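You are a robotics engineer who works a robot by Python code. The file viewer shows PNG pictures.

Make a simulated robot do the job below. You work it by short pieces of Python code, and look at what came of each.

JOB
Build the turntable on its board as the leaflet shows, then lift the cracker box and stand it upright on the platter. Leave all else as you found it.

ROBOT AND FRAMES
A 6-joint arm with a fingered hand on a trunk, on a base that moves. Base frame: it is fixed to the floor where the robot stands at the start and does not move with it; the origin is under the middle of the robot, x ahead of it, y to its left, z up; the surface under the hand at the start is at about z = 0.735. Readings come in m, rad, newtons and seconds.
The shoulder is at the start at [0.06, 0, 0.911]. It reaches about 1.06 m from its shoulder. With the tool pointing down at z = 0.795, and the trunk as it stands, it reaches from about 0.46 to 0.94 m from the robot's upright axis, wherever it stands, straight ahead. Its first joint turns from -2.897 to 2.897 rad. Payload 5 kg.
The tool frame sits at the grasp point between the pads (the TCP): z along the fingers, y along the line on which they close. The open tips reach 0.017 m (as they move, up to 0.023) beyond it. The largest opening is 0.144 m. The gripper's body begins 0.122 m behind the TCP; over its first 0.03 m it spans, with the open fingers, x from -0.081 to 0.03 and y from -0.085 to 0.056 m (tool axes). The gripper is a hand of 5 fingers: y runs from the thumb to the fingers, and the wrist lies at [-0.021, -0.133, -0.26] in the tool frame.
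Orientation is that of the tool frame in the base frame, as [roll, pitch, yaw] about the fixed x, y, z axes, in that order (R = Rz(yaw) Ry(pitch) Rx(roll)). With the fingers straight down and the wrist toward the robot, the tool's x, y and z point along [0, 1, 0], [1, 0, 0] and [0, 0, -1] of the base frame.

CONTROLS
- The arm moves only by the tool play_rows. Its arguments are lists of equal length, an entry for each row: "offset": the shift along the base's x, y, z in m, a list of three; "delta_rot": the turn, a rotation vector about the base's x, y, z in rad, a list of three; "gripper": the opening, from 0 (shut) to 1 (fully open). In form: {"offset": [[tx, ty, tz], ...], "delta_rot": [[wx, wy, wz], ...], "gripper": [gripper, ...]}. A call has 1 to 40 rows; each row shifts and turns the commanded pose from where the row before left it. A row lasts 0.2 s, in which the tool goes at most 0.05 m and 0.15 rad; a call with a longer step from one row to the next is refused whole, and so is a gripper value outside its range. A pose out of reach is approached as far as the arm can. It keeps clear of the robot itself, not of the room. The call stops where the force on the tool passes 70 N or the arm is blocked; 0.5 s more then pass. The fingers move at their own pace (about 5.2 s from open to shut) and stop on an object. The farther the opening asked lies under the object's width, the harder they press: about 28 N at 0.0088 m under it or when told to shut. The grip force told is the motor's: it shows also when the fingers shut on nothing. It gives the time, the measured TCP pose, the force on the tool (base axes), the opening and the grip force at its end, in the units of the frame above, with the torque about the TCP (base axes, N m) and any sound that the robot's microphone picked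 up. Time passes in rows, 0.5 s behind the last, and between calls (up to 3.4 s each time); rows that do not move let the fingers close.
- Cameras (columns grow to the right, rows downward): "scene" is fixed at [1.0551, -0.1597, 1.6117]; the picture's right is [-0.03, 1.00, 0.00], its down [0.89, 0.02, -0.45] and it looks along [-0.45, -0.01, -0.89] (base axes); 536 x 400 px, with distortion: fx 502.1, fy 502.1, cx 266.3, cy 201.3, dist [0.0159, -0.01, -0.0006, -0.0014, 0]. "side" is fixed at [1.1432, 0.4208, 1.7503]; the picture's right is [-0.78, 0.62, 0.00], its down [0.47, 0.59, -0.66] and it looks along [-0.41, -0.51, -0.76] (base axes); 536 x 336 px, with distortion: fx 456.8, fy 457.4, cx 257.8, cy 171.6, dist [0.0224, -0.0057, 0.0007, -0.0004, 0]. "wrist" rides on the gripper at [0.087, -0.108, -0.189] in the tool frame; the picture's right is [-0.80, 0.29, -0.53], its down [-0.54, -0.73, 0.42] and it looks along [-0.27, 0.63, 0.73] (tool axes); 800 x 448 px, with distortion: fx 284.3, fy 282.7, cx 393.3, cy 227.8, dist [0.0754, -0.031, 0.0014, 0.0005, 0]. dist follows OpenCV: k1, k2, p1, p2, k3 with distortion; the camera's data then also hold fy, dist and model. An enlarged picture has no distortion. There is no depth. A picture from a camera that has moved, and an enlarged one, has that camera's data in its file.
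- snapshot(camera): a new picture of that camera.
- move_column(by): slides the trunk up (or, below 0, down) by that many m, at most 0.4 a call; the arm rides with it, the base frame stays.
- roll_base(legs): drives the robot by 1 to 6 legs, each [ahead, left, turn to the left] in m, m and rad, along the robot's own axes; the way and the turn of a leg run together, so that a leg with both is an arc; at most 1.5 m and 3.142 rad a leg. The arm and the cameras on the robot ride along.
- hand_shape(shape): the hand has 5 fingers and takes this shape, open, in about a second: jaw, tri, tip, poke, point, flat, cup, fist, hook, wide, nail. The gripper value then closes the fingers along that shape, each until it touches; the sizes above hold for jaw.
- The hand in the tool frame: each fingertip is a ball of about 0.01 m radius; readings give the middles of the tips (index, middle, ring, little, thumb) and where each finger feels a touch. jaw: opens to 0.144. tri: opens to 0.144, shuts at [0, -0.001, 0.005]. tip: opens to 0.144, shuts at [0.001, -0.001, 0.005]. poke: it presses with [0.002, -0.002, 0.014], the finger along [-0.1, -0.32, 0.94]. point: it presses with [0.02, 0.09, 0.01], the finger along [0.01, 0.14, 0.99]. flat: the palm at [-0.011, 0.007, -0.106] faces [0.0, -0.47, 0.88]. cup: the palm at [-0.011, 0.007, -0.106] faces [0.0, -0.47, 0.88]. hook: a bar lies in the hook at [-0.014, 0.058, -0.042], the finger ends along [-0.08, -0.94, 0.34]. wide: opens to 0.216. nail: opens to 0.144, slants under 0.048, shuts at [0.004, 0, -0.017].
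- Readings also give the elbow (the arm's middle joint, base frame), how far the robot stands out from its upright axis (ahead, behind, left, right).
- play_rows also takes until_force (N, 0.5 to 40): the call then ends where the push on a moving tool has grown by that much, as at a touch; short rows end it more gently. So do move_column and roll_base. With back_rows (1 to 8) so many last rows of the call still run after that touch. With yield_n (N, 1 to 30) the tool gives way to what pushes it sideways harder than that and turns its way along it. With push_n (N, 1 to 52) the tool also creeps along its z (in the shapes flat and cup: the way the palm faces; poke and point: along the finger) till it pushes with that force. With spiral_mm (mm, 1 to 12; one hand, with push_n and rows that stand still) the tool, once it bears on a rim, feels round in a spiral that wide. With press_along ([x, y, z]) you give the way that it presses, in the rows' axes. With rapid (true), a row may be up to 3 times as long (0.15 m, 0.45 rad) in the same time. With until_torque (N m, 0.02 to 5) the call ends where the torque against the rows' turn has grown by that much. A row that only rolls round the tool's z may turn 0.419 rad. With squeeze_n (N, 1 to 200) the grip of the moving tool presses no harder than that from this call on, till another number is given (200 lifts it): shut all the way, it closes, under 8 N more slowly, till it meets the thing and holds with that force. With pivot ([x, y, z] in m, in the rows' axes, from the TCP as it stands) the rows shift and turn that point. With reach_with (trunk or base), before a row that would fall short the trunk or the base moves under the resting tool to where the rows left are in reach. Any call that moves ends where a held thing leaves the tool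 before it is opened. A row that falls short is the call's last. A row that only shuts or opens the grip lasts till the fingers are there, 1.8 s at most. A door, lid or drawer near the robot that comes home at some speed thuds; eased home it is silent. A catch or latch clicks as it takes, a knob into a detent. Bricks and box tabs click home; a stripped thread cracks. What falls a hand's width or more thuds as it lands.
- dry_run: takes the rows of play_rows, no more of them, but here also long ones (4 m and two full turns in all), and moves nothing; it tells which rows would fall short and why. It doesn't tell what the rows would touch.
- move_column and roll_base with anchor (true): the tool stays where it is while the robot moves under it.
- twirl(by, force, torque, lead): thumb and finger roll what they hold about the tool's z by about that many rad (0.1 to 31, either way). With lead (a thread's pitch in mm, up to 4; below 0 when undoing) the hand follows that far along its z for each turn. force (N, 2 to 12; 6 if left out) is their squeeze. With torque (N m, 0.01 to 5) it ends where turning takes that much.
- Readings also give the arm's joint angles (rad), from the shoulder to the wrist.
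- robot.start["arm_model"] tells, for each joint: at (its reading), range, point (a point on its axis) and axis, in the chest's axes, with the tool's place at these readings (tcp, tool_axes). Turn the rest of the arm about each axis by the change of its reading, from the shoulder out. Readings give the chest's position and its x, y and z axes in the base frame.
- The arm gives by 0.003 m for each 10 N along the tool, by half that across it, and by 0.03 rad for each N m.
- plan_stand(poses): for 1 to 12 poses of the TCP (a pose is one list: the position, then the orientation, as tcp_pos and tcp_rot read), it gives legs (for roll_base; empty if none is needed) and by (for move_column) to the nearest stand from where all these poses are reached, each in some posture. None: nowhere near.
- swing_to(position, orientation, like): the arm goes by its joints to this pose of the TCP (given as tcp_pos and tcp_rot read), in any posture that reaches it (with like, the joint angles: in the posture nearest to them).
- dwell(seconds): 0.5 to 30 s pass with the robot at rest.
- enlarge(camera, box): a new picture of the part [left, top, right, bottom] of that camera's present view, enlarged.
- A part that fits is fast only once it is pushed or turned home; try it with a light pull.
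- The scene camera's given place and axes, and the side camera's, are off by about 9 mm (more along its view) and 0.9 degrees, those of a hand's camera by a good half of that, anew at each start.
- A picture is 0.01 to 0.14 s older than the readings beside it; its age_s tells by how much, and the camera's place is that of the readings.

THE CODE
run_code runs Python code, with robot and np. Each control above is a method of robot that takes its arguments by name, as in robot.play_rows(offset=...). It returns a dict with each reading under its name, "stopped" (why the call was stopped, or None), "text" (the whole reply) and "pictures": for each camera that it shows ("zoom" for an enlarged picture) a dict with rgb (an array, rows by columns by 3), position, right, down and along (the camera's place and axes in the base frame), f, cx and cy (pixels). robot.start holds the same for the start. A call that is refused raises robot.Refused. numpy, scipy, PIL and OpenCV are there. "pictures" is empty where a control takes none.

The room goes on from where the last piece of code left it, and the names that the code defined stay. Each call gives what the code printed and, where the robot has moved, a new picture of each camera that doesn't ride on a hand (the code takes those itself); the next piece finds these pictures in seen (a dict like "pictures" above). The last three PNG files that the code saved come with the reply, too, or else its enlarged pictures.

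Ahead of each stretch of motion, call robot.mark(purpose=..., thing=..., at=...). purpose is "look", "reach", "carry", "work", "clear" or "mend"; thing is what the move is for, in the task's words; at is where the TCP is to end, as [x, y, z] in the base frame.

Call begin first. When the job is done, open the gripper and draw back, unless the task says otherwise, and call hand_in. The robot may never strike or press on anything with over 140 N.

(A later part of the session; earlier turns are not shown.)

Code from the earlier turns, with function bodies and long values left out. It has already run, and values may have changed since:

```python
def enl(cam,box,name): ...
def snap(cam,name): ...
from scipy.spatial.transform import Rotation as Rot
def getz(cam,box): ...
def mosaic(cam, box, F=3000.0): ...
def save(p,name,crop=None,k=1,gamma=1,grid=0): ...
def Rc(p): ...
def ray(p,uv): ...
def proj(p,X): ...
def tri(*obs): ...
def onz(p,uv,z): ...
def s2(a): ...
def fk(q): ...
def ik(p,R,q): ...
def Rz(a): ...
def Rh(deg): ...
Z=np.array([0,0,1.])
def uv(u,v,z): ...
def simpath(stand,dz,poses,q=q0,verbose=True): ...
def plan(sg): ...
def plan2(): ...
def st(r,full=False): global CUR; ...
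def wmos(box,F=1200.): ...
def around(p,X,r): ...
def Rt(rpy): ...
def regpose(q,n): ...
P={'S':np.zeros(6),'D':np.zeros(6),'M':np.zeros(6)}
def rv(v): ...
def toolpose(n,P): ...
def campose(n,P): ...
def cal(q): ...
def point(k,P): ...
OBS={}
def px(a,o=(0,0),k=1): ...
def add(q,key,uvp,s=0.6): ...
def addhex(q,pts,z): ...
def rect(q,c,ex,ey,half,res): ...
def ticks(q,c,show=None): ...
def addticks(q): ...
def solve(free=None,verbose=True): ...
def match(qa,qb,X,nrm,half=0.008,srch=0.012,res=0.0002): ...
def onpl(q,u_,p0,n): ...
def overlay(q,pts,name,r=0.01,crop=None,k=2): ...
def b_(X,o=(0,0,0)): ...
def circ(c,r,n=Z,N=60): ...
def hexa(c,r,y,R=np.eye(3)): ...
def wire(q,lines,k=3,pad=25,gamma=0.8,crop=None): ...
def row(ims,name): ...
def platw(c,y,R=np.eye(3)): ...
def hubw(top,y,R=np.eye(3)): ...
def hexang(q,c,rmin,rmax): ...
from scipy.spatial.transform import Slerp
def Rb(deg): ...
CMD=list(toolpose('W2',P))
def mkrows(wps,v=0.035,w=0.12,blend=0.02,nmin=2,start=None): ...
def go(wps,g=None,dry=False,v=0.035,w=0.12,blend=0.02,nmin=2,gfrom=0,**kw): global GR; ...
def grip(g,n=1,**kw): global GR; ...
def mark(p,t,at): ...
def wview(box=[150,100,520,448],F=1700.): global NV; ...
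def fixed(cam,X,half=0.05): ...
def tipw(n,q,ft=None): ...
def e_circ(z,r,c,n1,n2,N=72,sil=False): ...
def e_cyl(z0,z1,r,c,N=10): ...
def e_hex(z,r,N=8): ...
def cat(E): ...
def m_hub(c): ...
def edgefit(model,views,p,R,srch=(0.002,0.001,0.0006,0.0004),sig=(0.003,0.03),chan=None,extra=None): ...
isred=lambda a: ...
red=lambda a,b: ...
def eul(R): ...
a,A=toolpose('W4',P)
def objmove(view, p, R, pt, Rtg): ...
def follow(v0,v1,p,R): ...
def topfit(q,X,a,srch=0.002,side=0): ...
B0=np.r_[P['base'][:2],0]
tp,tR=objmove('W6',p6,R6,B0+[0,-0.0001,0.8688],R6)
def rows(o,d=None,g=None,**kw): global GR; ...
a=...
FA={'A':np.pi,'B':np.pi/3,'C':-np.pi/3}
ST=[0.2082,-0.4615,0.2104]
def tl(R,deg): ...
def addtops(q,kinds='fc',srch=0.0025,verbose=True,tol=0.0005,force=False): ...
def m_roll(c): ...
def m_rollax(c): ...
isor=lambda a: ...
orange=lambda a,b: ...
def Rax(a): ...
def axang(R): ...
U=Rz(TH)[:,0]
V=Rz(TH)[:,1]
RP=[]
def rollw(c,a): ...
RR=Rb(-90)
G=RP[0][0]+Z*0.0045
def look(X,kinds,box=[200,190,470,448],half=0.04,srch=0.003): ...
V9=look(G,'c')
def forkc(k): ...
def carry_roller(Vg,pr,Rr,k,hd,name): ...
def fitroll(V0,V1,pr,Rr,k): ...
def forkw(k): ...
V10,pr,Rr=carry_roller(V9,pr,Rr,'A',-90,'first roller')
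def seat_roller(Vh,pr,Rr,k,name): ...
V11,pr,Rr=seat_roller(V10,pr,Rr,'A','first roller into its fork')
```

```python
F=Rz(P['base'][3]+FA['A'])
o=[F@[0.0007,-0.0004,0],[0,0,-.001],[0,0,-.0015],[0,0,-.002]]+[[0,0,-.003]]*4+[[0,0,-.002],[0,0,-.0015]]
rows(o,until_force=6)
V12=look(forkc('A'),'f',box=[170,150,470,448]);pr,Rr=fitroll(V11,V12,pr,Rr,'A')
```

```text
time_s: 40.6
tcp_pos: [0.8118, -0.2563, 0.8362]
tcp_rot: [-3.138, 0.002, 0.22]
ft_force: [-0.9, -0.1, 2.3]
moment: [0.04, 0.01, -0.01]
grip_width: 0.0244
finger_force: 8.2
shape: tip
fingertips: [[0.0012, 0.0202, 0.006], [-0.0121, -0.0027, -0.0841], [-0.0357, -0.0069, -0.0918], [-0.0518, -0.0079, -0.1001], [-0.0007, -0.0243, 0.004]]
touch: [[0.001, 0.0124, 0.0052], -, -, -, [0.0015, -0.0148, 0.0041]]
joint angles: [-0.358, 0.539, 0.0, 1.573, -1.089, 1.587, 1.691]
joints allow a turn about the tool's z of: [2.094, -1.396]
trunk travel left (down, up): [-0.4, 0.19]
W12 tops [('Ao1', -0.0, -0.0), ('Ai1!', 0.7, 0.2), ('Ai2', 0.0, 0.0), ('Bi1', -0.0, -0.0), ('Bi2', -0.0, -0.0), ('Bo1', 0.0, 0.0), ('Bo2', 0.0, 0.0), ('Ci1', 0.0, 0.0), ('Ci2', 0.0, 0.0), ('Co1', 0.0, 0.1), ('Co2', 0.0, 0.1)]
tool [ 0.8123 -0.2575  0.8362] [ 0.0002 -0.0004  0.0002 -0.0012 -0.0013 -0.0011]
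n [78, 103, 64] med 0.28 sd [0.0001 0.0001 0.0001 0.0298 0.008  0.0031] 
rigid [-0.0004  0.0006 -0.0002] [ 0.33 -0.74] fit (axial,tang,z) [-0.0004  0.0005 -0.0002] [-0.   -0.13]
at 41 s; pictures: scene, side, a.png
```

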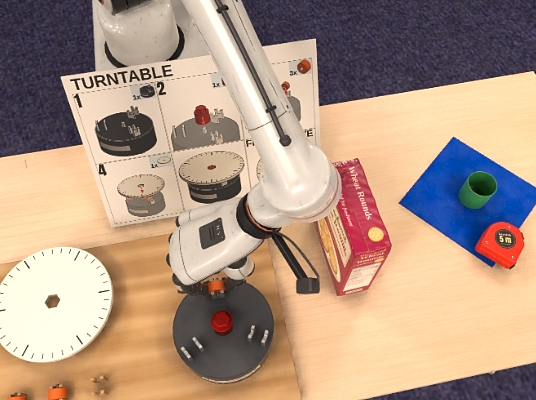

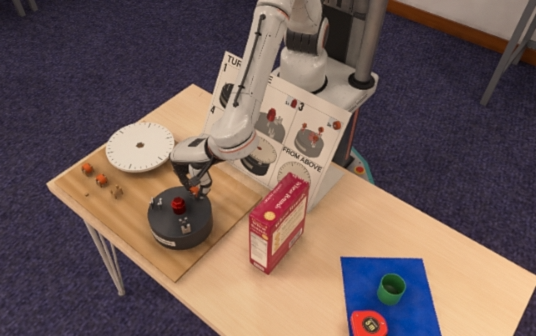

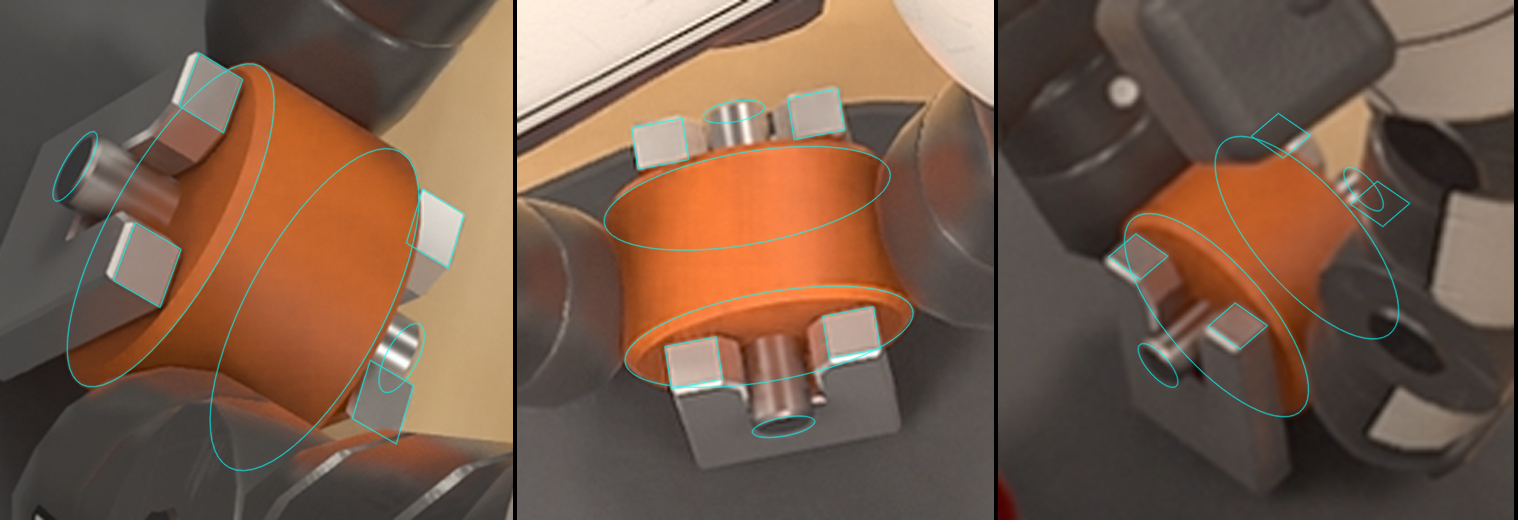

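```python
def next_roller(Vs,i,name,prev):
    a,A=toolpose(Vs[0]['view'],P);G=RP[i][0]+Z*0.0045-V*0.0006
    mark('clear',prev,a+Z*0.05);grip(0.25,n=1);CMD[:]=[a.copy(),A.copy()]
    mark('reach',name,G)
    mid=Slerp([0,1],Rot.from_matrix([A,RR]))(0.9).as_matrix()
    wp=[(a+Z*0.065,A),(G+Z*0.12,mid),(G+Z*0.06,RR),(G+Z*0.032,RR)]
    o,d=mkrows(wp,0.03,0.12,0.03);t=robot.dry_run(offset=o.tolist(),delta_rot=d.tolist(),gripper=[.25]*len(o))['text']
    assert t.startswith('every row'),t
    go(wp,v=0.03,w=0.12,blend=0.03)
    Vn=look(G,'c',srch=0.004);row([wire(q,rollw(RP[i][0],U)+tipw(Vn[0]['view'],q),520) for q in (Vn[0],Vn[2])],'a.png');print('G',G);return Vn,G
V13,G=next_roller(V12,1,'second roller','first roller')
Sh=fixed('scene',B0+Z*0.84,0.085);save(Sh,'b.png');addtops(Sh,'f',0.001)
```

```text
time_s: 42.1
tcp_pos: [0.8116, -0.2568, 0.8338]
tcp_rot: [-3.138, 0.002, 0.22]
ft_force: [0.2, 0.9, 0.1]
mean force: [0.05, 0.27, 0.71]
moment: [0.0, 0.01, 0.02]
grip_width: 0.0364
finger_force: 0.1
shape: tip
fingertips: [[0.0003, 0.0303, 0.0064], [-0.0115, -0.0043, -0.07], [-0.035, -0.0083, -0.0835], [-0.0517, -0.0109, -0.0924], [0.0003, -0.0289, 0.004]]
joint angles: [-0.358, 0.539, 0.0, 1.574, -1.087, 1.585, 1.693]
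joints allow a turn about the tool's z of: [2.094, -1.396]
trunk travel left (down, up): [-0.4, 0.19]
time_s: 46.5
tcp_pos: [0.9755, -0.5076, 0.8012]
tcp_rot: [-3.138, 0.002, 0.22]
ft_force: [0.9, 0.3, -1.2]
moment: [-0.01, -0.02, 0.01]
grip_width: 0.0369
finger_force: 0.0
shape: tip
fingertips: [[0.0003, 0.0303, 0.0064], [-0.0114, -0.0059, -0.0668], [-0.0356, -0.0091, -0.0785], [-0.0522, -0.0109, -0.0887], [0.0, -0.0306, 0.0034]]
joint angles: [0.11, 0.78, 0.0, 1.262, -1.091, 1.328, 1.405]
joints allow a turn about the tool's z of: [0.698, -1.047]
trunk travel left (down, up): [-0.4, 0.19]
rows 19 cmd [ 0.9752 -0.507   0.8021] err [ 0.0003 -0.0006 -0.0009] [0.0031 0.0027 0.0006]
W13 tops [('1n+!', 0.6, 0.0), ('1n-!', 0.6, 0.1), ('1f+', 0.1, -0.0), ('1f-', 0.1, -0.0), ('2n-!', -0.4, -0.1), ('2f+', -0.0, 0.0), ('2f-', 0.0, 0.1), ('3f+', 0.0, 0.0), ('3f-', 0.1, -0.0)]
tool [ 0.9749 -0.5079  0.802 ] [-0.0007  0.0003  0.0004  0.0007  0.0003  0.0012]
G [ 0.9752 -0.507   0.7701]
S tops [('Ao1', -0.1, -0.1), ('Ao2', -0.1, 0.1), ('Ai1!', 0.7, 0.1), ('Ai2!', 0.8, 0.3), ('Bi1', -0.1, -0.1), ('Bi2', -0.0, -0.1), ('Bo1', -0.0, 0.1), ('Bo2', -0.0, -0.0), ('Ci1', -0.1, 0.1), ('Ci2', -0.1, 0.1), ('Co1!', 0.4, -0.4), ('Co2!', 0.4, -0.4)]
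at 46 s; pictures: scene, side, a.png, b.png
```

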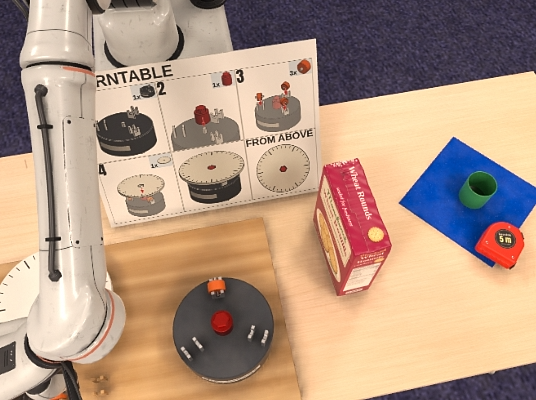

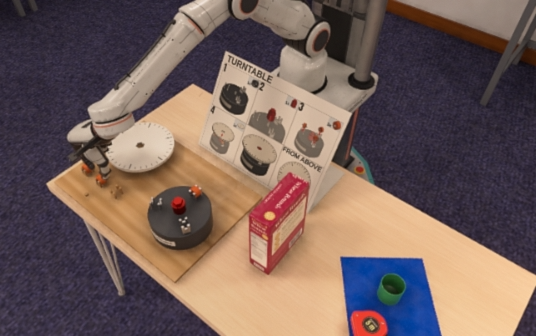

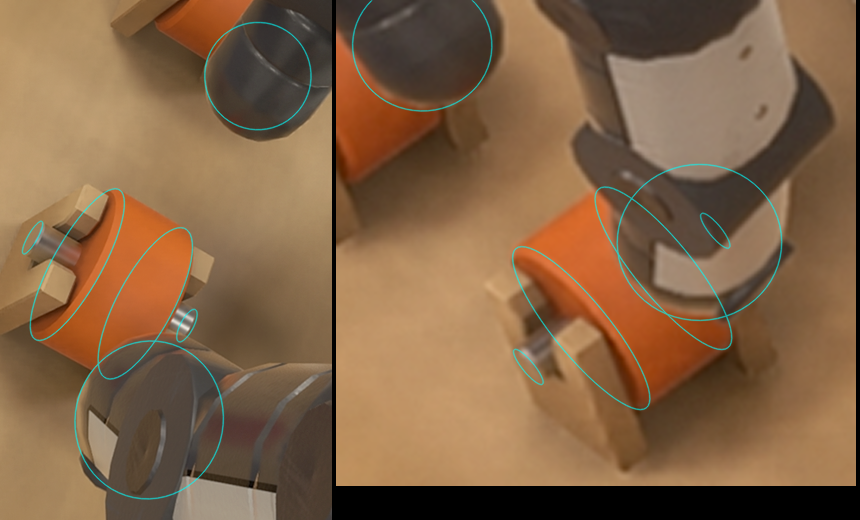

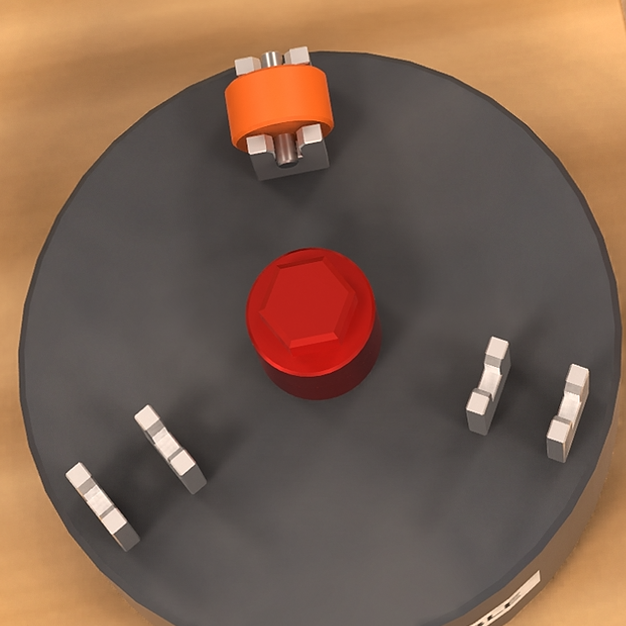

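```python
def pick_roller(Vh,G,i):
    CMD[:]=toolpose(Vh[0]['view'],P);go([(G+(CMD[0]-G)*[.3,.3,0],RR)],v=0.014)
    grip(0,n=2,squeeze_n=8);Vn=look(G,'c')
    p,R=edgefit(m_roll,[Vn[0],Vn[2]],*RP[i],chan=orange);print(b_(p,RP[i][0]),axang(R))
    row([wire(q,rollw(p,R[:,2]),520,pad=60) for q in (Vn[0],Vn[2])],'b.png')
    assert 0.021<CUR['grip_width']<0.03 and np.linalg.norm(p-RP[i][0])<0.003
    return Vn,p,R
V14,pr,Rr=pick_roller(V13,G,1)
V15,pr,Rr=carry_roller(V14,pr,Rr,'B',-30,'second roller')
```

```text
time_s: 48.0
tcp_pos: [0.9727, -0.5062, 0.7689]
tcp_rot: [-3.138, 0.002, 0.222]
ft_force: [-0.6, 0.6, -0.7]
moment: [0.0, 0.0, 0.02]
grip_width: 0.0369
finger_force: 0.0
shape: tip
fingertips: [[0.0003, 0.0303, 0.0064], [-0.0114, -0.0059, -0.0668], [-0.0356, -0.0091, -0.0785], [-0.0522, -0.0109, -0.0887], [0.0, -0.0306, 0.0034]]
joint angles: [0.108, 0.82, 0.0, 1.278, -1.093, 1.281, 1.463]
joints allow a turn about the tool's z of: [0.698, -1.047]
trunk travel left (down, up): [-0.4, 0.19]
rows 6 cmd [ 0.9751 -0.5073  0.7701] err [-0.0024  0.0011 -0.0012] [0.0031 0.0027 0.0026]
time_s: 49.7
tcp_pos: [0.9729, -0.5067, 0.769]
tcp_rot: [-3.138, 0.002, 0.22]
ft_force: [0.6, -3.0, 0.6]
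mean force: [0.13, -1.25, -0.01]
moment: [-0.04, -0.04, 0.02]
grip_width: 0.0218
finger_force: 8.2
shape: tip
fingertips: [[0.0001, 0.0196, 0.0067], [-0.0125, -0.0041, -0.078], [-0.0339, -0.0096, -0.0874], [-0.0522, -0.0088, -0.0971], [0.0003, -0.0243, 0.0039]]
touch: [[0.0011, 0.0128, 0.0064], -, -, -, [-0.0002, -0.0142, 0.004]]
joint angles: [0.108, 0.82, 0.0, 1.278, -1.093, 1.281, 1.464]
joints allow a turn about the tool's z of: [0.698, -1.047]
trunk travel left (down, up): [-0.4, 0.19]
W14 tops [('1n+', 0.0, -0.0), ('1n-', -0.0, -0.0), ('1f+', 0.0, 0.0), ('1f-', 0.1, 0.0), ('2n+', -0.1, 0.1), ('2n-', -0.0, -0.0), ('2f+', 0.0, 0.0), ('2f-', 0.0, 0.0), ('3f+', 0.0, 0.0)]
tool [ 0.9747 -0.5068  0.7698] [ 0.0006  0.0006  0.0005 -0.0002 -0.0003  0.0009]
n [79, 63] med 0.25 sd [0.0001 0.0002 0.0003 0.0297 0.0082 0.0037] 
[0.0004 0.0011 0.0003] [0.32 0.25]
time_s: 54.4
tcp_pos: [0.8908, -0.1849, 0.8646]
tcp_rot: [3.137, 0.001, 1.263]
ft_force: [-0.2, -0.1, -0.5]
moment: [0.0, 0.01, 0.04]
grip_width: 0.0213
finger_force: 8.3
shape: tip
fingertips: [[0.0005, 0.02, 0.0062], [-0.0125, -0.004, -0.0825], [-0.0356, -0.0064, -0.093], [-0.0531, -0.0075, -0.0999], [0.0003, -0.0243, 0.0039]]
touch: [[0.0014, 0.0118, 0.0054], -, -, -, [0.0001, -0.0144, 0.004]]
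joint angles: [-0.318, 0.449, 0.0, 1.642, -0.967, 0.845, 1.105]
joints allow a turn about the tool's z of: [1.396, -0.524]
trunk travel left (down, up): [-0.4, 0.19]
rows 21 cmd [ 0.8891 -0.1868  0.8637] err [0.0017 0.0019 0.0009] [-0.0023 -0.0041 -0.0036]
W15 tops [('Ao1', -0.1, -0.1), ('Ao2', -0.0, -0.0), ('Ai1!', 0.5, 0.1), ('Ai2', -0.1, 0.0), ('Bo1!', -0.0, 0.7), ('Bo2!', -0.0, 0.7)]
tool [ 0.8903 -0.1854  0.8639] [-0.0004 -0.     -0.0001  0.0003 -0.0002 -0.0003]
n [104, 0, 137] med 0.27 sd [0.     0.0001 0.0001 0.0096 0.0293 0.0023] 
rigid [ 0.0017 -0.0008  0.0282] [59.9   0.24] fit (axial,tang,z) [ 0.0014 -0.0006  0.0276] [59.74 -0.21]
at 54 s; pictures: scene, side, b.png, a.png
```

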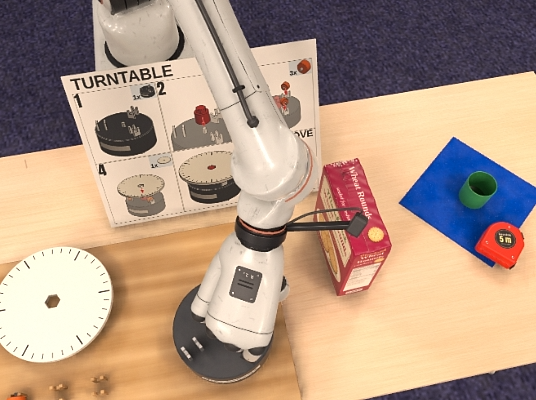

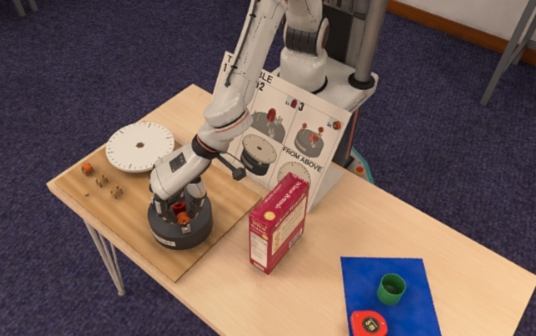

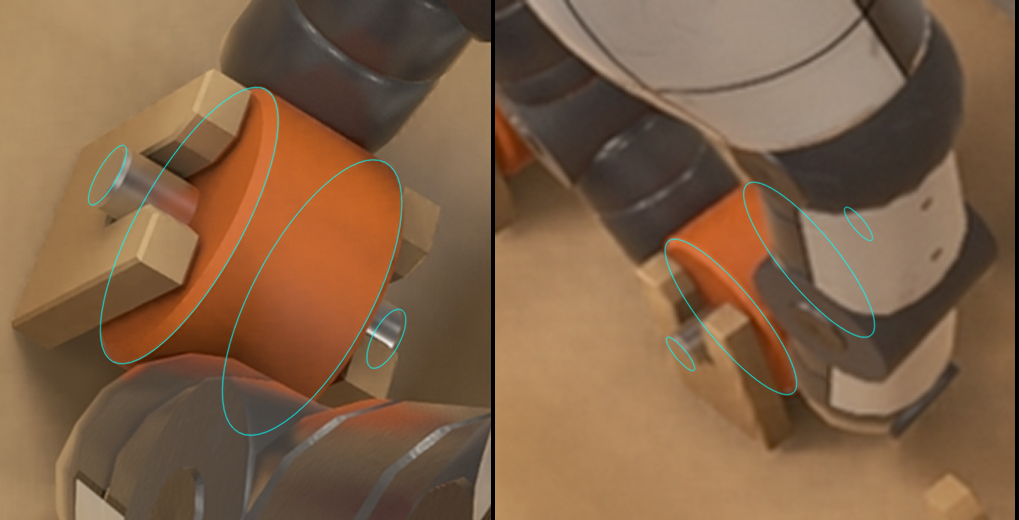

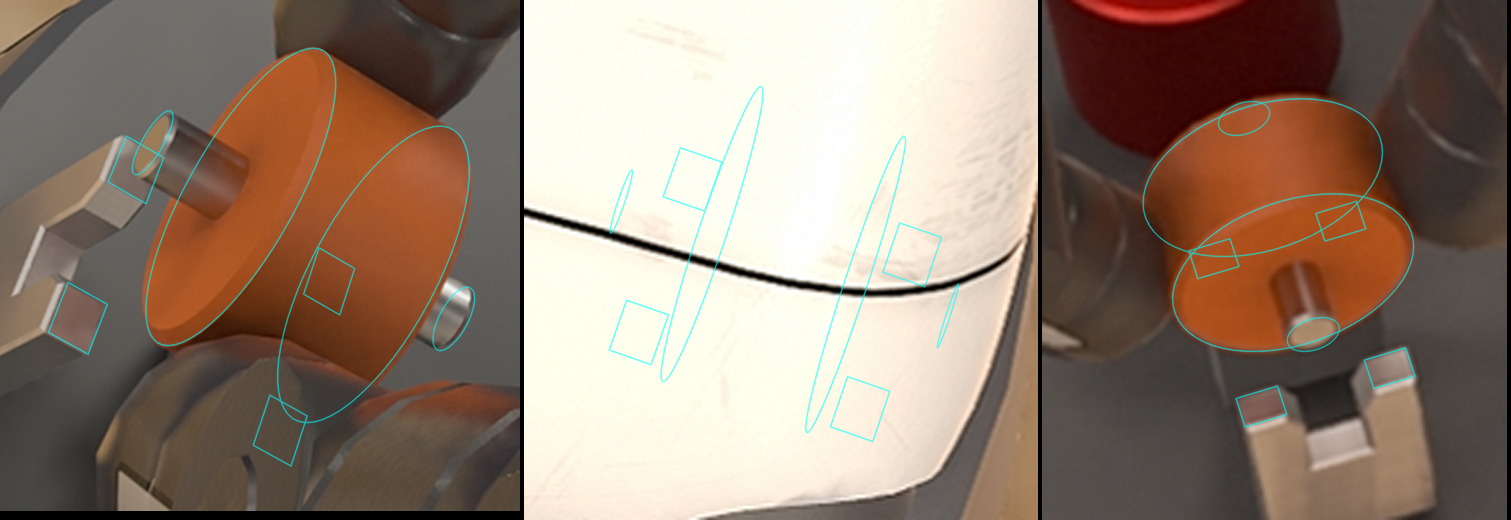

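```python
def mouth(Vh,pr,Rr,k,name,gain=0.75):
    F=Rz(P['base'][3]+FA[k]);e=F.T@(pr-forkc(k));a=Rr[:,2];t=F[:,0]*np.sign(F[:,0]@a);w_=np.cross(a,t)
    if np.linalg.norm(w_)<0.01: w_=w_*0
    mark('work',name,toolpose(Vh[0]['view'],P)[0]-F@e)
    d=F@(-e*[gain,gain,0])+Z*(0.0228-e[2])
    rows([d*0.5,d*0.5],d=[w_/2,w_/2])
    Vn=look(forkc(k)+Z*0.015,'f',box=[170,150,470,448]);return (Vn,)+fitroll(Vh,Vn,pr,Rr,k)
def down(Vh,pr,Rr,k):
    F=Rz(P['base'][3]+FA[k]);e=F.T@(pr-forkc(k));z=np.array([.5,1.5,2,3,3,3,3,3,2.5,1.5]);z=z/z.sum()*(e[2]+0.0007)
    o=-z[:,None]*Z;o[0]+=F@(-e*[.6,.6,0]);rows(o,until_force=6)
    Vn=look(forkc(k),'f',box=[170,150,470,448]);return (Vn,)+fitroll(Vh,Vn,pr,Rr,k)
V16,pr,Rr=mouth(V15,pr,Rr,'B','second roller into its fork')
e=Rz(P['base'][3]+FA['B']).T@(pr-forkc('B'))
if abs(e[0])<0.0006 and abs(e[1])<0.0012: V17,pr,Rr=down(V16,pr,Rr,'B')
```

```text
time_s: 55.2
tcp_pos: [0.8896, -0.1877, 0.8598]
tcp_rot: [3.137, 0.001, 1.263]
ft_force: [0.3, 0.6, -0.9]
moment: [0.01, 0.02, 0.01]
grip_width: 0.0216
finger_force: 8.7
shape: tip
fingertips: [[0.0005, 0.02, 0.0062], [-0.0114, -0.0045, -0.0841], [-0.0356, -0.0064, -0.093], [-0.0531, -0.0075, -0.0999], [0.0003, -0.0243, 0.0039]]
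touch: [[0.0008, 0.0123, 0.0063], -, -, -, [0.0, -0.0149, 0.0035]]
joint angles: [-0.316, 0.45, 0.0, 1.651, -0.972, 0.836, 1.117]
joints allow a turn about the tool's z of: [1.571, -0.524]
trunk travel left (down, up): [-0.4, 0.19]
W16 tops [('Ao1', -0.1, -0.1), ('Ao2', -0.0, -0.0), ('Ai1!', 0.5, 0.1), ('Ai2', 0.0, 0.0), ('Bo1!', 0.1, 0.7)]
tool [ 0.8894 -0.1868  0.8591] [-0.0004  0.0002 -0.0005  0.0005 -0.0004 -0.0002]
n [103, 0, 132] med 0.25 sd [0.     0.0001 0.0001 0.0094 0.0286 0.0023] 
rigid [-0.0002 -0.0001  0.0229] [59.7  -0.25] fit (axial,tang,z) [-0.0001  0.      0.0232] [59.72 -0.34]
time_s: 57.5
tcp_pos: [0.8895, -0.1872, 0.8351]
tcp_rot: [3.134, 0.003, 1.261]
ft_force: [-1.2, 0.4, 1.7]
moment: [-0.01, -0.03, 0.02]
grip_width: 0.0228
finger_force: 8.3
shape: tip
fingertips: [[0.0005, 0.02, 0.0062], [-0.0118, -0.0035, -0.0837], [-0.0358, -0.0062, -0.0935], [-0.0537, -0.0078, -0.1008], [0.0003, -0.0243, 0.0039]]
touch: [[0.0009, 0.0131, 0.0056], -, -, -, [0.0003, -0.0156, 0.0034]]
joint angles: [-0.318, 0.478, 0.0, 1.672, -1.002, 0.794, 1.183]
joints allow a turn about the tool's z of: [1.571, -0.524]
trunk travel left (down, up): [-0.4, 0.19]
W17 tops [('Ao2', -0.1, -0.1), ('Ai2!', 0.5, 0.1), ('Bi1', -0.0, 0.1), ('Bi2', 0.0, -0.0), ('Bo1', -0.0, -0.0), ('Bo2', -0.0, -0.1)]
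tool [ 0.8888 -0.1866  0.8356] [-0.0008  0.0002  0.     -0.0001  0.     -0.0003]
n [84, 0, 115] med 0.26 sd [0.     0.0001 0.0001 0.0101 0.0292 0.0032] 
rigid [-0.      0.0006 -0.0003] [59.71 -0.37] fit (axial,tang,z) [-0.0001  0.0004 -0.    ] [59.86  0.05]
at 57 s; pictures: scene, side, a.png
```

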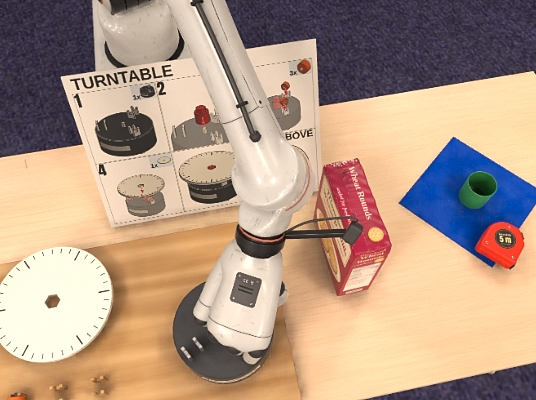

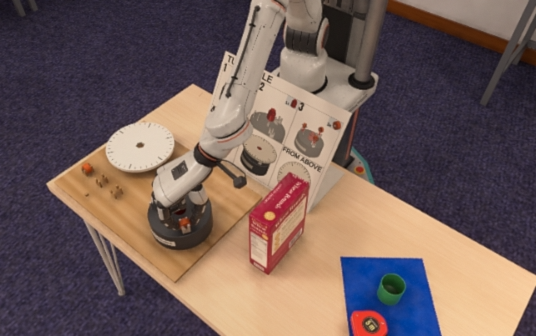

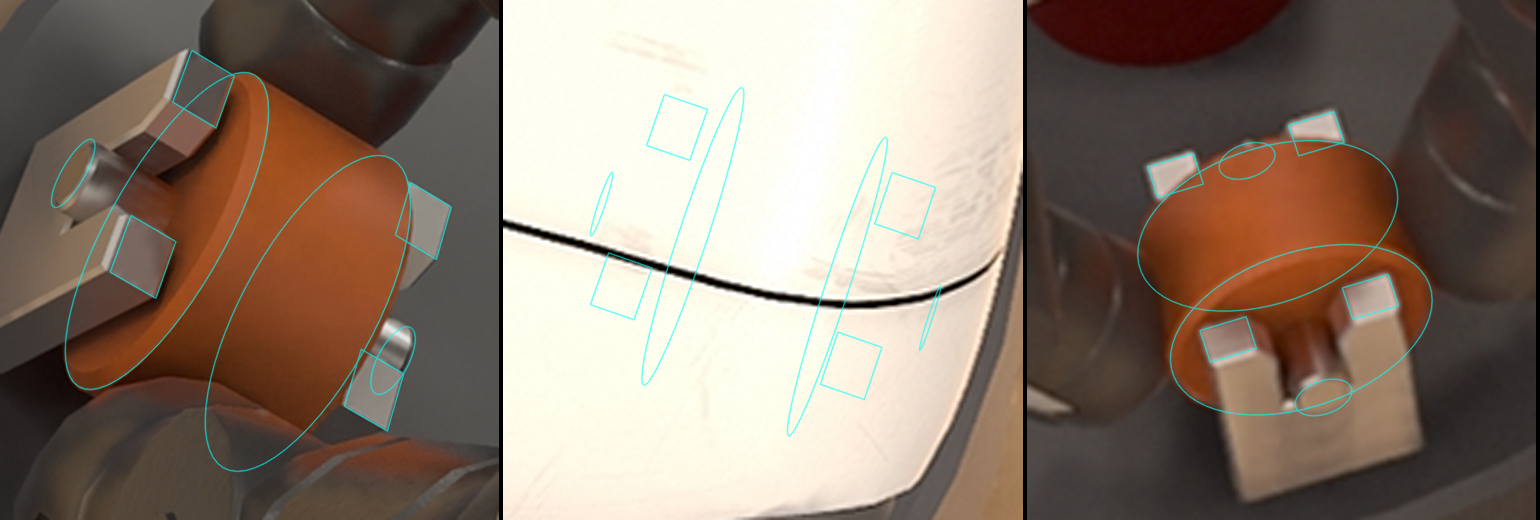

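```python
V18,G=next_roller(V17,2,'third roller','second roller')
assert np.linalg.norm((toolpose(V18[0]['view'],P)[0]-G)[:2])<0.004
V19,pr,Rr=pick_roller(V18,G,2)
a,A=toolpose(V19[0]['view'],P);tp=forkc('C')+Z*0.0325;tR=Rb(30)
for f0 in (0.12,0.35):
    mid=Slerp([0,1],Rot.from_matrix([A,tR]))(f0).as_matrix()
    simpath(ST,0.08,[('up',a+Z*.06,A),('mid',a*[1,1,0]+Z*.895,mid),('ov',tp*[1,1,0]+Z*.905,tR),('h',tp,tR)],np.array(CUR['joint angles']))
```

```text
time_s: 59.0
tcp_pos: [0.8892, -0.1871, 0.8347]
tcp_rot: [3.136, 0.002, 1.261]
ft_force: [0.4, 0.3, 0.2]
mean force: [0.3, -0.03, 0.13]
moment: [-0.02, -0.01, -0.02]
grip_width: 0.0337
finger_force: 0.0
shape: tip
fingertips: [[-0.0004, 0.0288, 0.0056], [-0.0118, -0.0061, -0.0683], [-0.035, -0.0111, -0.0806], [-0.0514, -0.0121, -0.0889], [0.0001, -0.0283, 0.0048]]
joint angles: [-0.318, 0.478, 0.0, 1.672, -1.002, 0.794, 1.185]
joints allow a turn about the tool's z of: [1.571, -0.524]
trunk travel left (down, up): [-0.4, 0.19]
time_s: 63.9
tcp_pos: [0.9895, -0.5712, 0.8009]
tcp_rot: [-3.138, 0.0, 0.221]
ft_force: [-0.8, 0.5, 0.1]
moment: [-0.02, -0.02, -0.01]
grip_width: 0.0337
finger_force: 0.1
shape: tip
fingertips: [[-0.0004, 0.0288, 0.0056], [-0.0124, -0.0055, -0.0663], [-0.0345, -0.01, -0.0788], [-0.0522, -0.0125, -0.088], [0.0001, -0.0283, 0.0048]]
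joint angles: [0.208, 0.815, 0.0, 1.206, -1.075, 1.278, 1.333]
joints allow a turn about the tool's z of: [0.698, -0.873]
trunk travel left (down, up): [-0.4, 0.19]
rows 22 cmd [ 0.9894 -0.5704  0.8021] err [ 0.0001 -0.0008 -0.0012] [0.0035 0.0008 0.0016]
W18 tops [('2n+', -0.0, -0.0), ('2n-', -0.0, -0.0), ('2f+', 0.0, 0.0), ('2f-', 0.1, 0.0), ('3n-!', -0.7, -0.2), ('3f+', -0.1, 0.0), ('3f-', -0.0, -0.0)]
tool [ 0.9897 -0.5714  0.8005] [ 0.0005  0.0005 -0.0002  0.0002 -0.0003  0.001 ]
G [ 0.9894 -0.5704  0.7701]
time_s: 65.5
tcp_pos: [0.9879, -0.5708, 0.7702]
tcp_rot: [-3.138, 0.0, 0.221]
ft_force: [0.5, -0.1, -0.1]
moment: [0.0, -0.02, 0.04]
grip_width: 0.0337
finger_force: 0.1
shape: tip
fingertips: [[-0.0004, 0.0288, 0.0056], [-0.0124, -0.0055, -0.0663], [-0.0345, -0.01, -0.0788], [-0.0522, -0.0125, -0.088], [0.0001, -0.0283, 0.0048]]
joint angles: [0.206, 0.85, 0.0, 1.22, -1.079, 1.23, 1.388]
joints allow a turn about the tool's z of: [0.698, -0.873]
trunk travel left (down, up): [-0.4, 0.19]
rows 6 cmd [ 0.9895 -0.5707  0.7701] err [-0.0016 -0.0001  0.0001] [0.0035 0.0008 0.0016]
time_s: 67.0
tcp_pos: [0.9878, -0.5706, 0.7703]
tcp_rot: [-3.138, 0.0, 0.221]
ft_force: [0.1, 0.1, 0.2]
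mean force: [-0.18, 0.32, 0.1]
moment: [0.02, 0.05, -0.02]
grip_width: 0.0208
finger_force: 7.6
shape: tip
fingertips: [[0.0019, 0.0202, 0.0057], [-0.0119, -0.0057, -0.0771], [-0.0347, -0.0102, -0.0869], [-0.0513, -0.0095, -0.0958], [0.0004, -0.0224, 0.0039]]
touch: [[0.0008, 0.0139, 0.006], -, -, -, [0.0002, -0.0137, 0.0038]]
joint angles: [0.206, 0.85, 0.0, 1.22, -1.079, 1.23, 1.388]
joints allow a turn about the tool's z of: [0.698, -0.873]
trunk travel left (down, up): [-0.4, 0.19]
W19 tops [('2n+', -0.0, -0.0), ('2n-', -0.0, -0.0), ('2f+', 0.0, 0.0), ('2f-', 0.1, 0.0), ('3n+', 0.0, 0.2), ('3f+', -0.0, 0.0), ('3f-', -0.0, 0.0)]
tool [ 0.9893 -0.5709  0.771 ] [ 0.0008 -0.0001  0.0004 -0.0006 -0.0004  0.0002]
n [89, 57] med 0.37 sd [0.0001 0.0002 0.0003 0.0293 0.0081 0.0034] 
[0.0005 0.0001 0.0009] [0.3  0.31]
Traceback (most recent call last):
  File "code38", line 4, in <module>
    V19,pr,Rr=pick_roller(V18,G,2)
              ~~~~~~~~~~~^^^^^^^^^
  File "code36", line 7, in pick_roller
    assert 0.021<CUR['grip_width']<0.03 and np.linalg.norm(p-RP[i][0])<0.003
           ^^^^^^^^^^^^^^^^^^^^^^^^^^^^^^^^^^^^^^^^^^^^^^^^^^^^^^^^^^^^^^^^^
AssertionError
at 67 s; pictures: scene, side, a.png, b.png
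```

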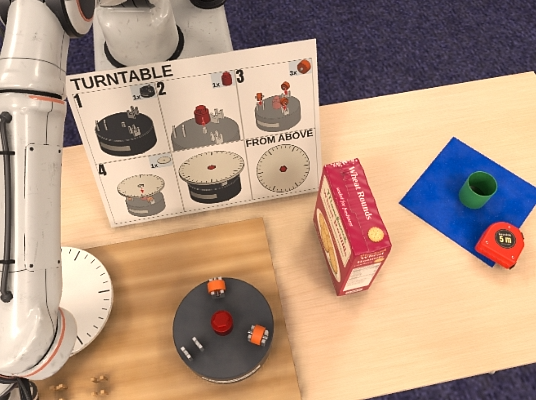

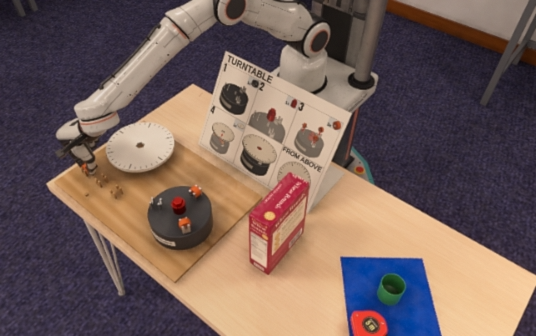

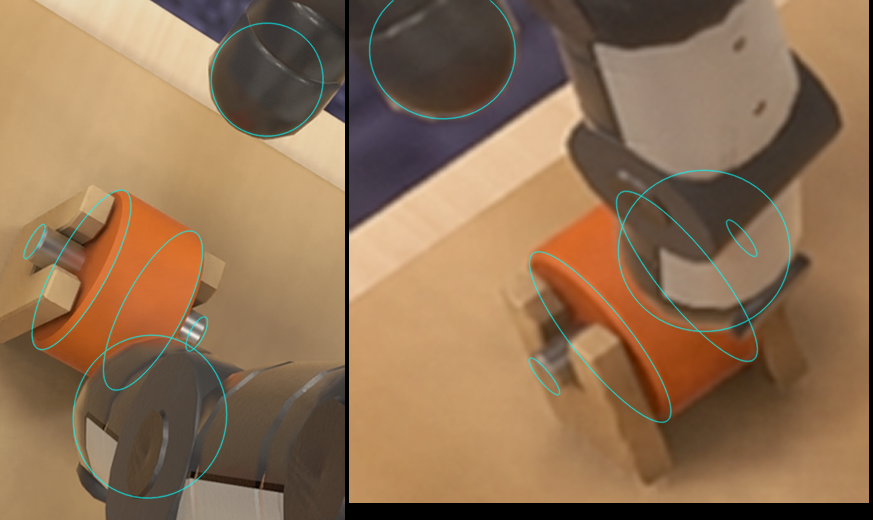

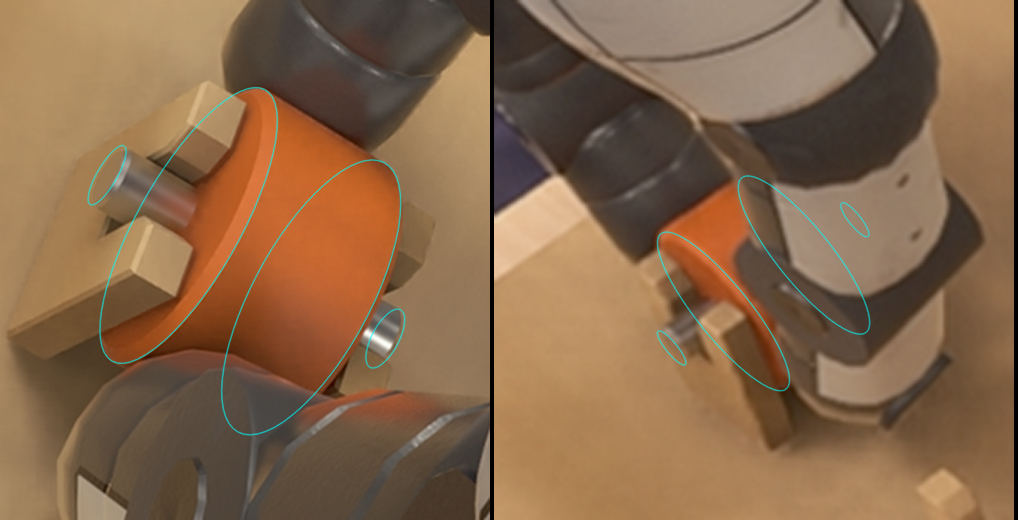

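```python
V19=look(G,'c');pr,Rr=edgefit(m_roll,[V19[0],V19[2]],*RP[2],chan=orange);print(b_(pr,RP[2][0]),axang(Rr))
a,A=toolpose(V19[0]['view'],P);tp=forkc('C')+Z*0.0325;tR=Rb(30)
mid=Slerp([0,1],Rot.from_matrix([A,tR]))(0.12).as_matrix()
simpath(ST,0.08,[('up',a+Z*.06,A),('mid',a*[1,1,0]+Z*.895,mid),('ov',tp*[1,1,0]+Z*.905,tR),('h',tp,tR)],np.array(CUR['joint angles']))
V20,pr,Rr=carry_roller(V19,pr,Rr,'C',30,'third roller')
```

```text
W20 tops [('2n+', -0.1, -0.0), ('2n-', -0.1, -0.0), ('2f+', 0.0, 0.0), ('2f-', 0.1, 0.0), ('3n+', 0.0, 0.1), ('3f+', 0.0, 0.0), ('3f-', 0.0, 0.0)]
tool [ 0.9893 -0.571   0.7709] [ 0.0008 -0.0001  0.0003 -0.0007 -0.0005  0.0001]
n [87, 56] med 0.31 sd [0.0001 0.0002 0.0003 0.0294 0.0081 0.0035] 
[0.0005 0.0001 0.0008] [0.34 0.37]
up       q=[ 0.21  0.79  1.17 -1.08  1.33  1.27] err=0.0000 sv=0.080/0.080 leaf=0.139 dq=0.01
mid      q=[ 0.23  0.64  1.26 -1.    1.19  1.05] err=0.0000 sv=0.081/0.085 leaf=0.152 dq=0.02
ov       q=[ 0.11  0.4   1.6   0.39  0.8  -1.24] err=0.0000 sv=0.066/0.089 leaf=0.187 dq=0.23
h        q=[ 0.11  0.44  1.64  0.48  0.72 -1.3 ] err=0.0000 sv=0.081/0.081 leaf=0.207 dq=0.01
time_s: 72.6
tcp_pos: [0.9135, -0.2845, 0.861]
tcp_rot: [-3.14, 0.0, 2.309]
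ft_force: [0.5, -0.2, -0.8]
moment: [-0.01, 0.0, 0.03]
grip_width: 0.0204
finger_force: 7.9
shape: tip
fingertips: [[0.0005, 0.0209, 0.0058], [-0.0118, -0.0035, -0.0829], [-0.0366, -0.0074, -0.0925], [-0.0533, -0.0065, -0.1], [0.0005, -0.0229, 0.0038]]
touch: [[0.0013, 0.0135, 0.0062], -, -, -, [0.0006, -0.0138, 0.0036]]
joint angles: [0.105, 0.445, 0.0, 1.648, 0.483, 0.71, -1.286]
joints allow a turn about the tool's z of: [0.349, -1.396]
trunk travel left (down, up): [-0.4, 0.19]
rows 26 cmd [ 0.9121 -0.2866  0.8643] err [ 0.0014  0.0021 -0.0033] [-0.0011  0.0012 -0.0048]
W21 tops [('Ao1!', -0.5, -0.0), ('Ao2', 0.1, 0.0), ('Ai1', 0.1, 0.0), ('Ai2', 0.1, 0.0), ('Bi1', -0.1, -0.1), ('Bi2', -0.0, -0.0), ('Bo1', -0.0, 0.1), ('Bo2', -0.0, 0.1), ('Ci1!', -0.4, 0.5), ('Ci2!', -0.4, 0.5)]
tool [ 0.9116 -0.2844  0.8626] [-0.0014  0.0003  0.0006  0.0007  0.     -0.0021]
n [106, 0, 87] med 0.28 sd [0.0001 0.     0.0001 0.0217 0.0244 0.0023] 
rigid [-0.0019  0.0011  0.0264] [119.76   0.38] fit (axial,tang,z) [-0.0019  0.0016  0.026 ] [118.39  -0.08]
at 73 s; pictures: scene, side, a.png
```

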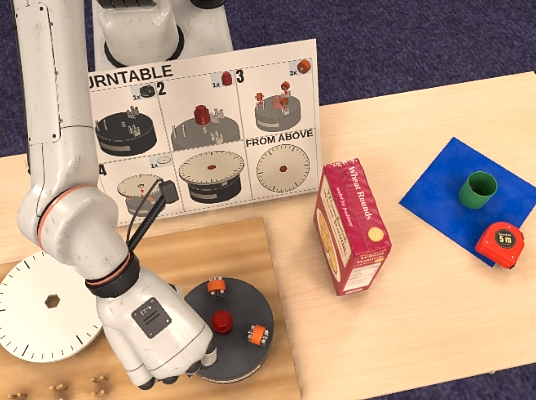

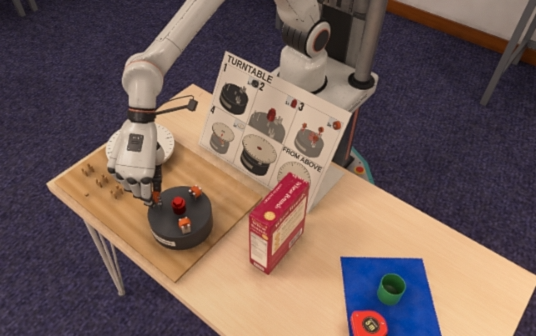

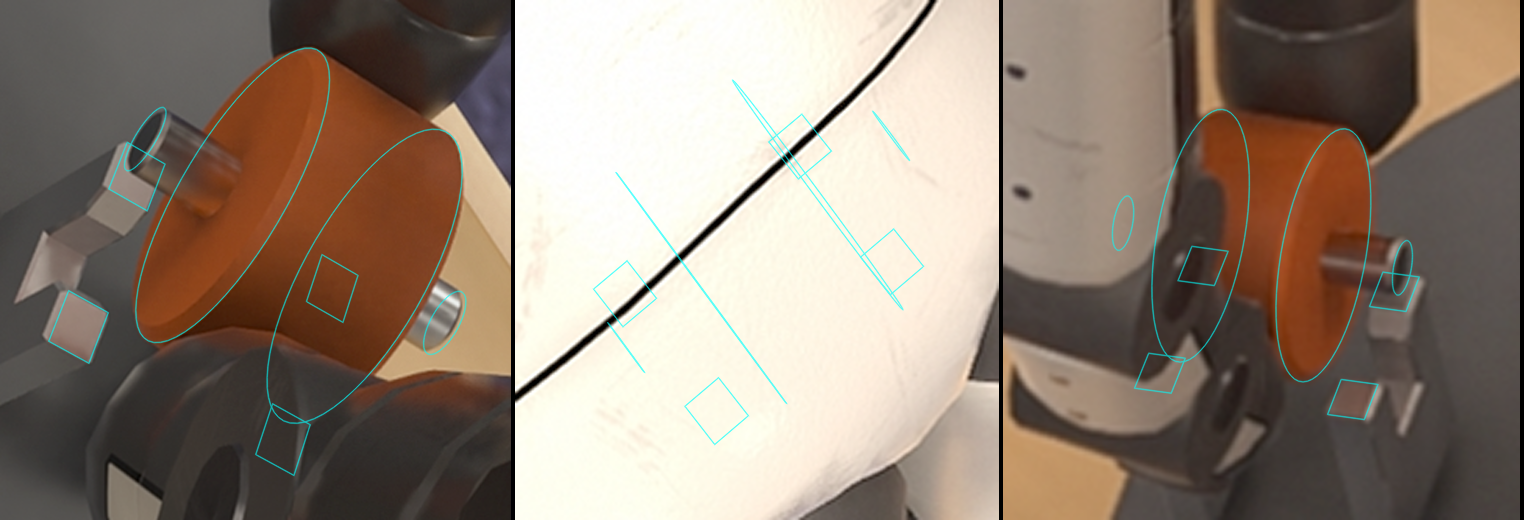

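```python
V21,pr,Rr=mouth(V20,pr,Rr,'C','third roller into its fork')
e=Rz(P['base'][3]+FA['C']).T@(pr-forkc('C'))
if abs(e[0])<0.0006 and abs(e[1])<0.0012: V22,pr,Rr=down(V21,pr,Rr,'C')
```

```text
time_s: 73.4
tcp_pos: [0.9128, -0.287, 0.86]
tcp_rot: [-3.141, -0.002, 2.343]
ft_force: [-0.4, 0.4, 0.1]
moment: [0.0, 0.03, 0.0]
grip_width: 0.0204
finger_force: 8.1
shape: tip
fingertips: [[0.0005, 0.0209, 0.0058], [-0.0118, -0.0035, -0.0829], [-0.0366, -0.0074, -0.0925], [-0.0533, -0.0065, -0.1], [0.0005, -0.0229, 0.0038]]
touch: [[0.0009, 0.0127, 0.0056], -, -, -, [0.0008, -0.014, 0.003]]
joint angles: [0.115, 0.456, 0.0, 1.637, 0.501, 0.738, -1.347]
joints allow a turn about the tool's z of: [0.349, -1.396]
trunk travel left (down, up): [-0.4, 0.19]
W22 tops [('Ao1!', -0.5, -0.2), ('Ao2', 0.0, 0.0), ('Ai1', 0.1, -0.0), ('Ai2', 0.1, 0.0), ('Bi1', -0.0, -0.0), ('Bi2', 0.1, -0.1), ('Bo1', 0.0, 0.0), ('Bo2', 0.1, 0.0), ('Ci1!', -0.3, 0.4)]
tool [ 0.9121 -0.2867  0.8609] [-0.0003  0.0009  0.0001  0.0003 -0.     -0.0023]
n [107, 0, 85] med 0.26 sd [0.0001 0.     0.0001 0.0205 0.022  0.0023] 
rigid [0.0001 0.0003 0.0243] [120.31   0.03] fit (axial,tang,z) [0.0001 0.0004 0.0242] [120.31   0.06]
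time_s: 75.8
tcp_pos: [0.9121, -0.2877, 0.8353]
tcp_rot: [3.142, -0.002, 2.34]
ft_force: [-2.7, 1.5, 0.5]
moment: [-0.01, 0.03, 0.0]
grip_width: 0.0219
finger_force: 8.5
shape: tip
fingertips: [[0.0005, 0.0209, 0.0058], [-0.0118, -0.0035, -0.0829], [-0.0366, -0.0074, -0.0925], [-0.0533, -0.0065, -0.1], [0.0005, -0.0229, 0.0038]]
touch: [[0.0008, 0.0134, 0.0054], -, -, -, [0.0008, -0.014, 0.0042]]
joint angles: [0.117, 0.487, 0.0, 1.655, 0.557, 0.696, -1.393]
joints allow a turn about the tool's z of: [0.349, -1.396]
trunk travel left (down, up): [-0.4, 0.19]
W23 tops [('Ao1', -0.5, -0.0), ('Ao2', 0.1, 0.0), ('Ai1', 0.1, 0.1), ('Ai2', 0.1, 0.1), ('Bi1', -0.1, -0.1), ('Bi2', -0.1, -0.1), ('Bo1', -0.1, -0.0), ('Bo2', -0.1, -0.0), ('Ci1', -0.1, 0.1), ('Ci2', -0.1, 0.1), ('Co1', 0.2, -0.2)]
tool [ 0.9123 -0.2875  0.836 ] [ 0.0006  0.0014  0.0001  0.0026 -0.0007 -0.001 ]
n [83, 0, 62] med 0.28 sd [0.0001 0.0001 0.0001 0.0206 0.0223 0.0033] 
rigid [ 0.0008  0.     -0.0008] [120.25   0.15] fit (axial,tang,z) [ 0.0003 -0.0005  0.0002] [120.     0.18]
at 76 s; pictures: scene, side, a.png
```

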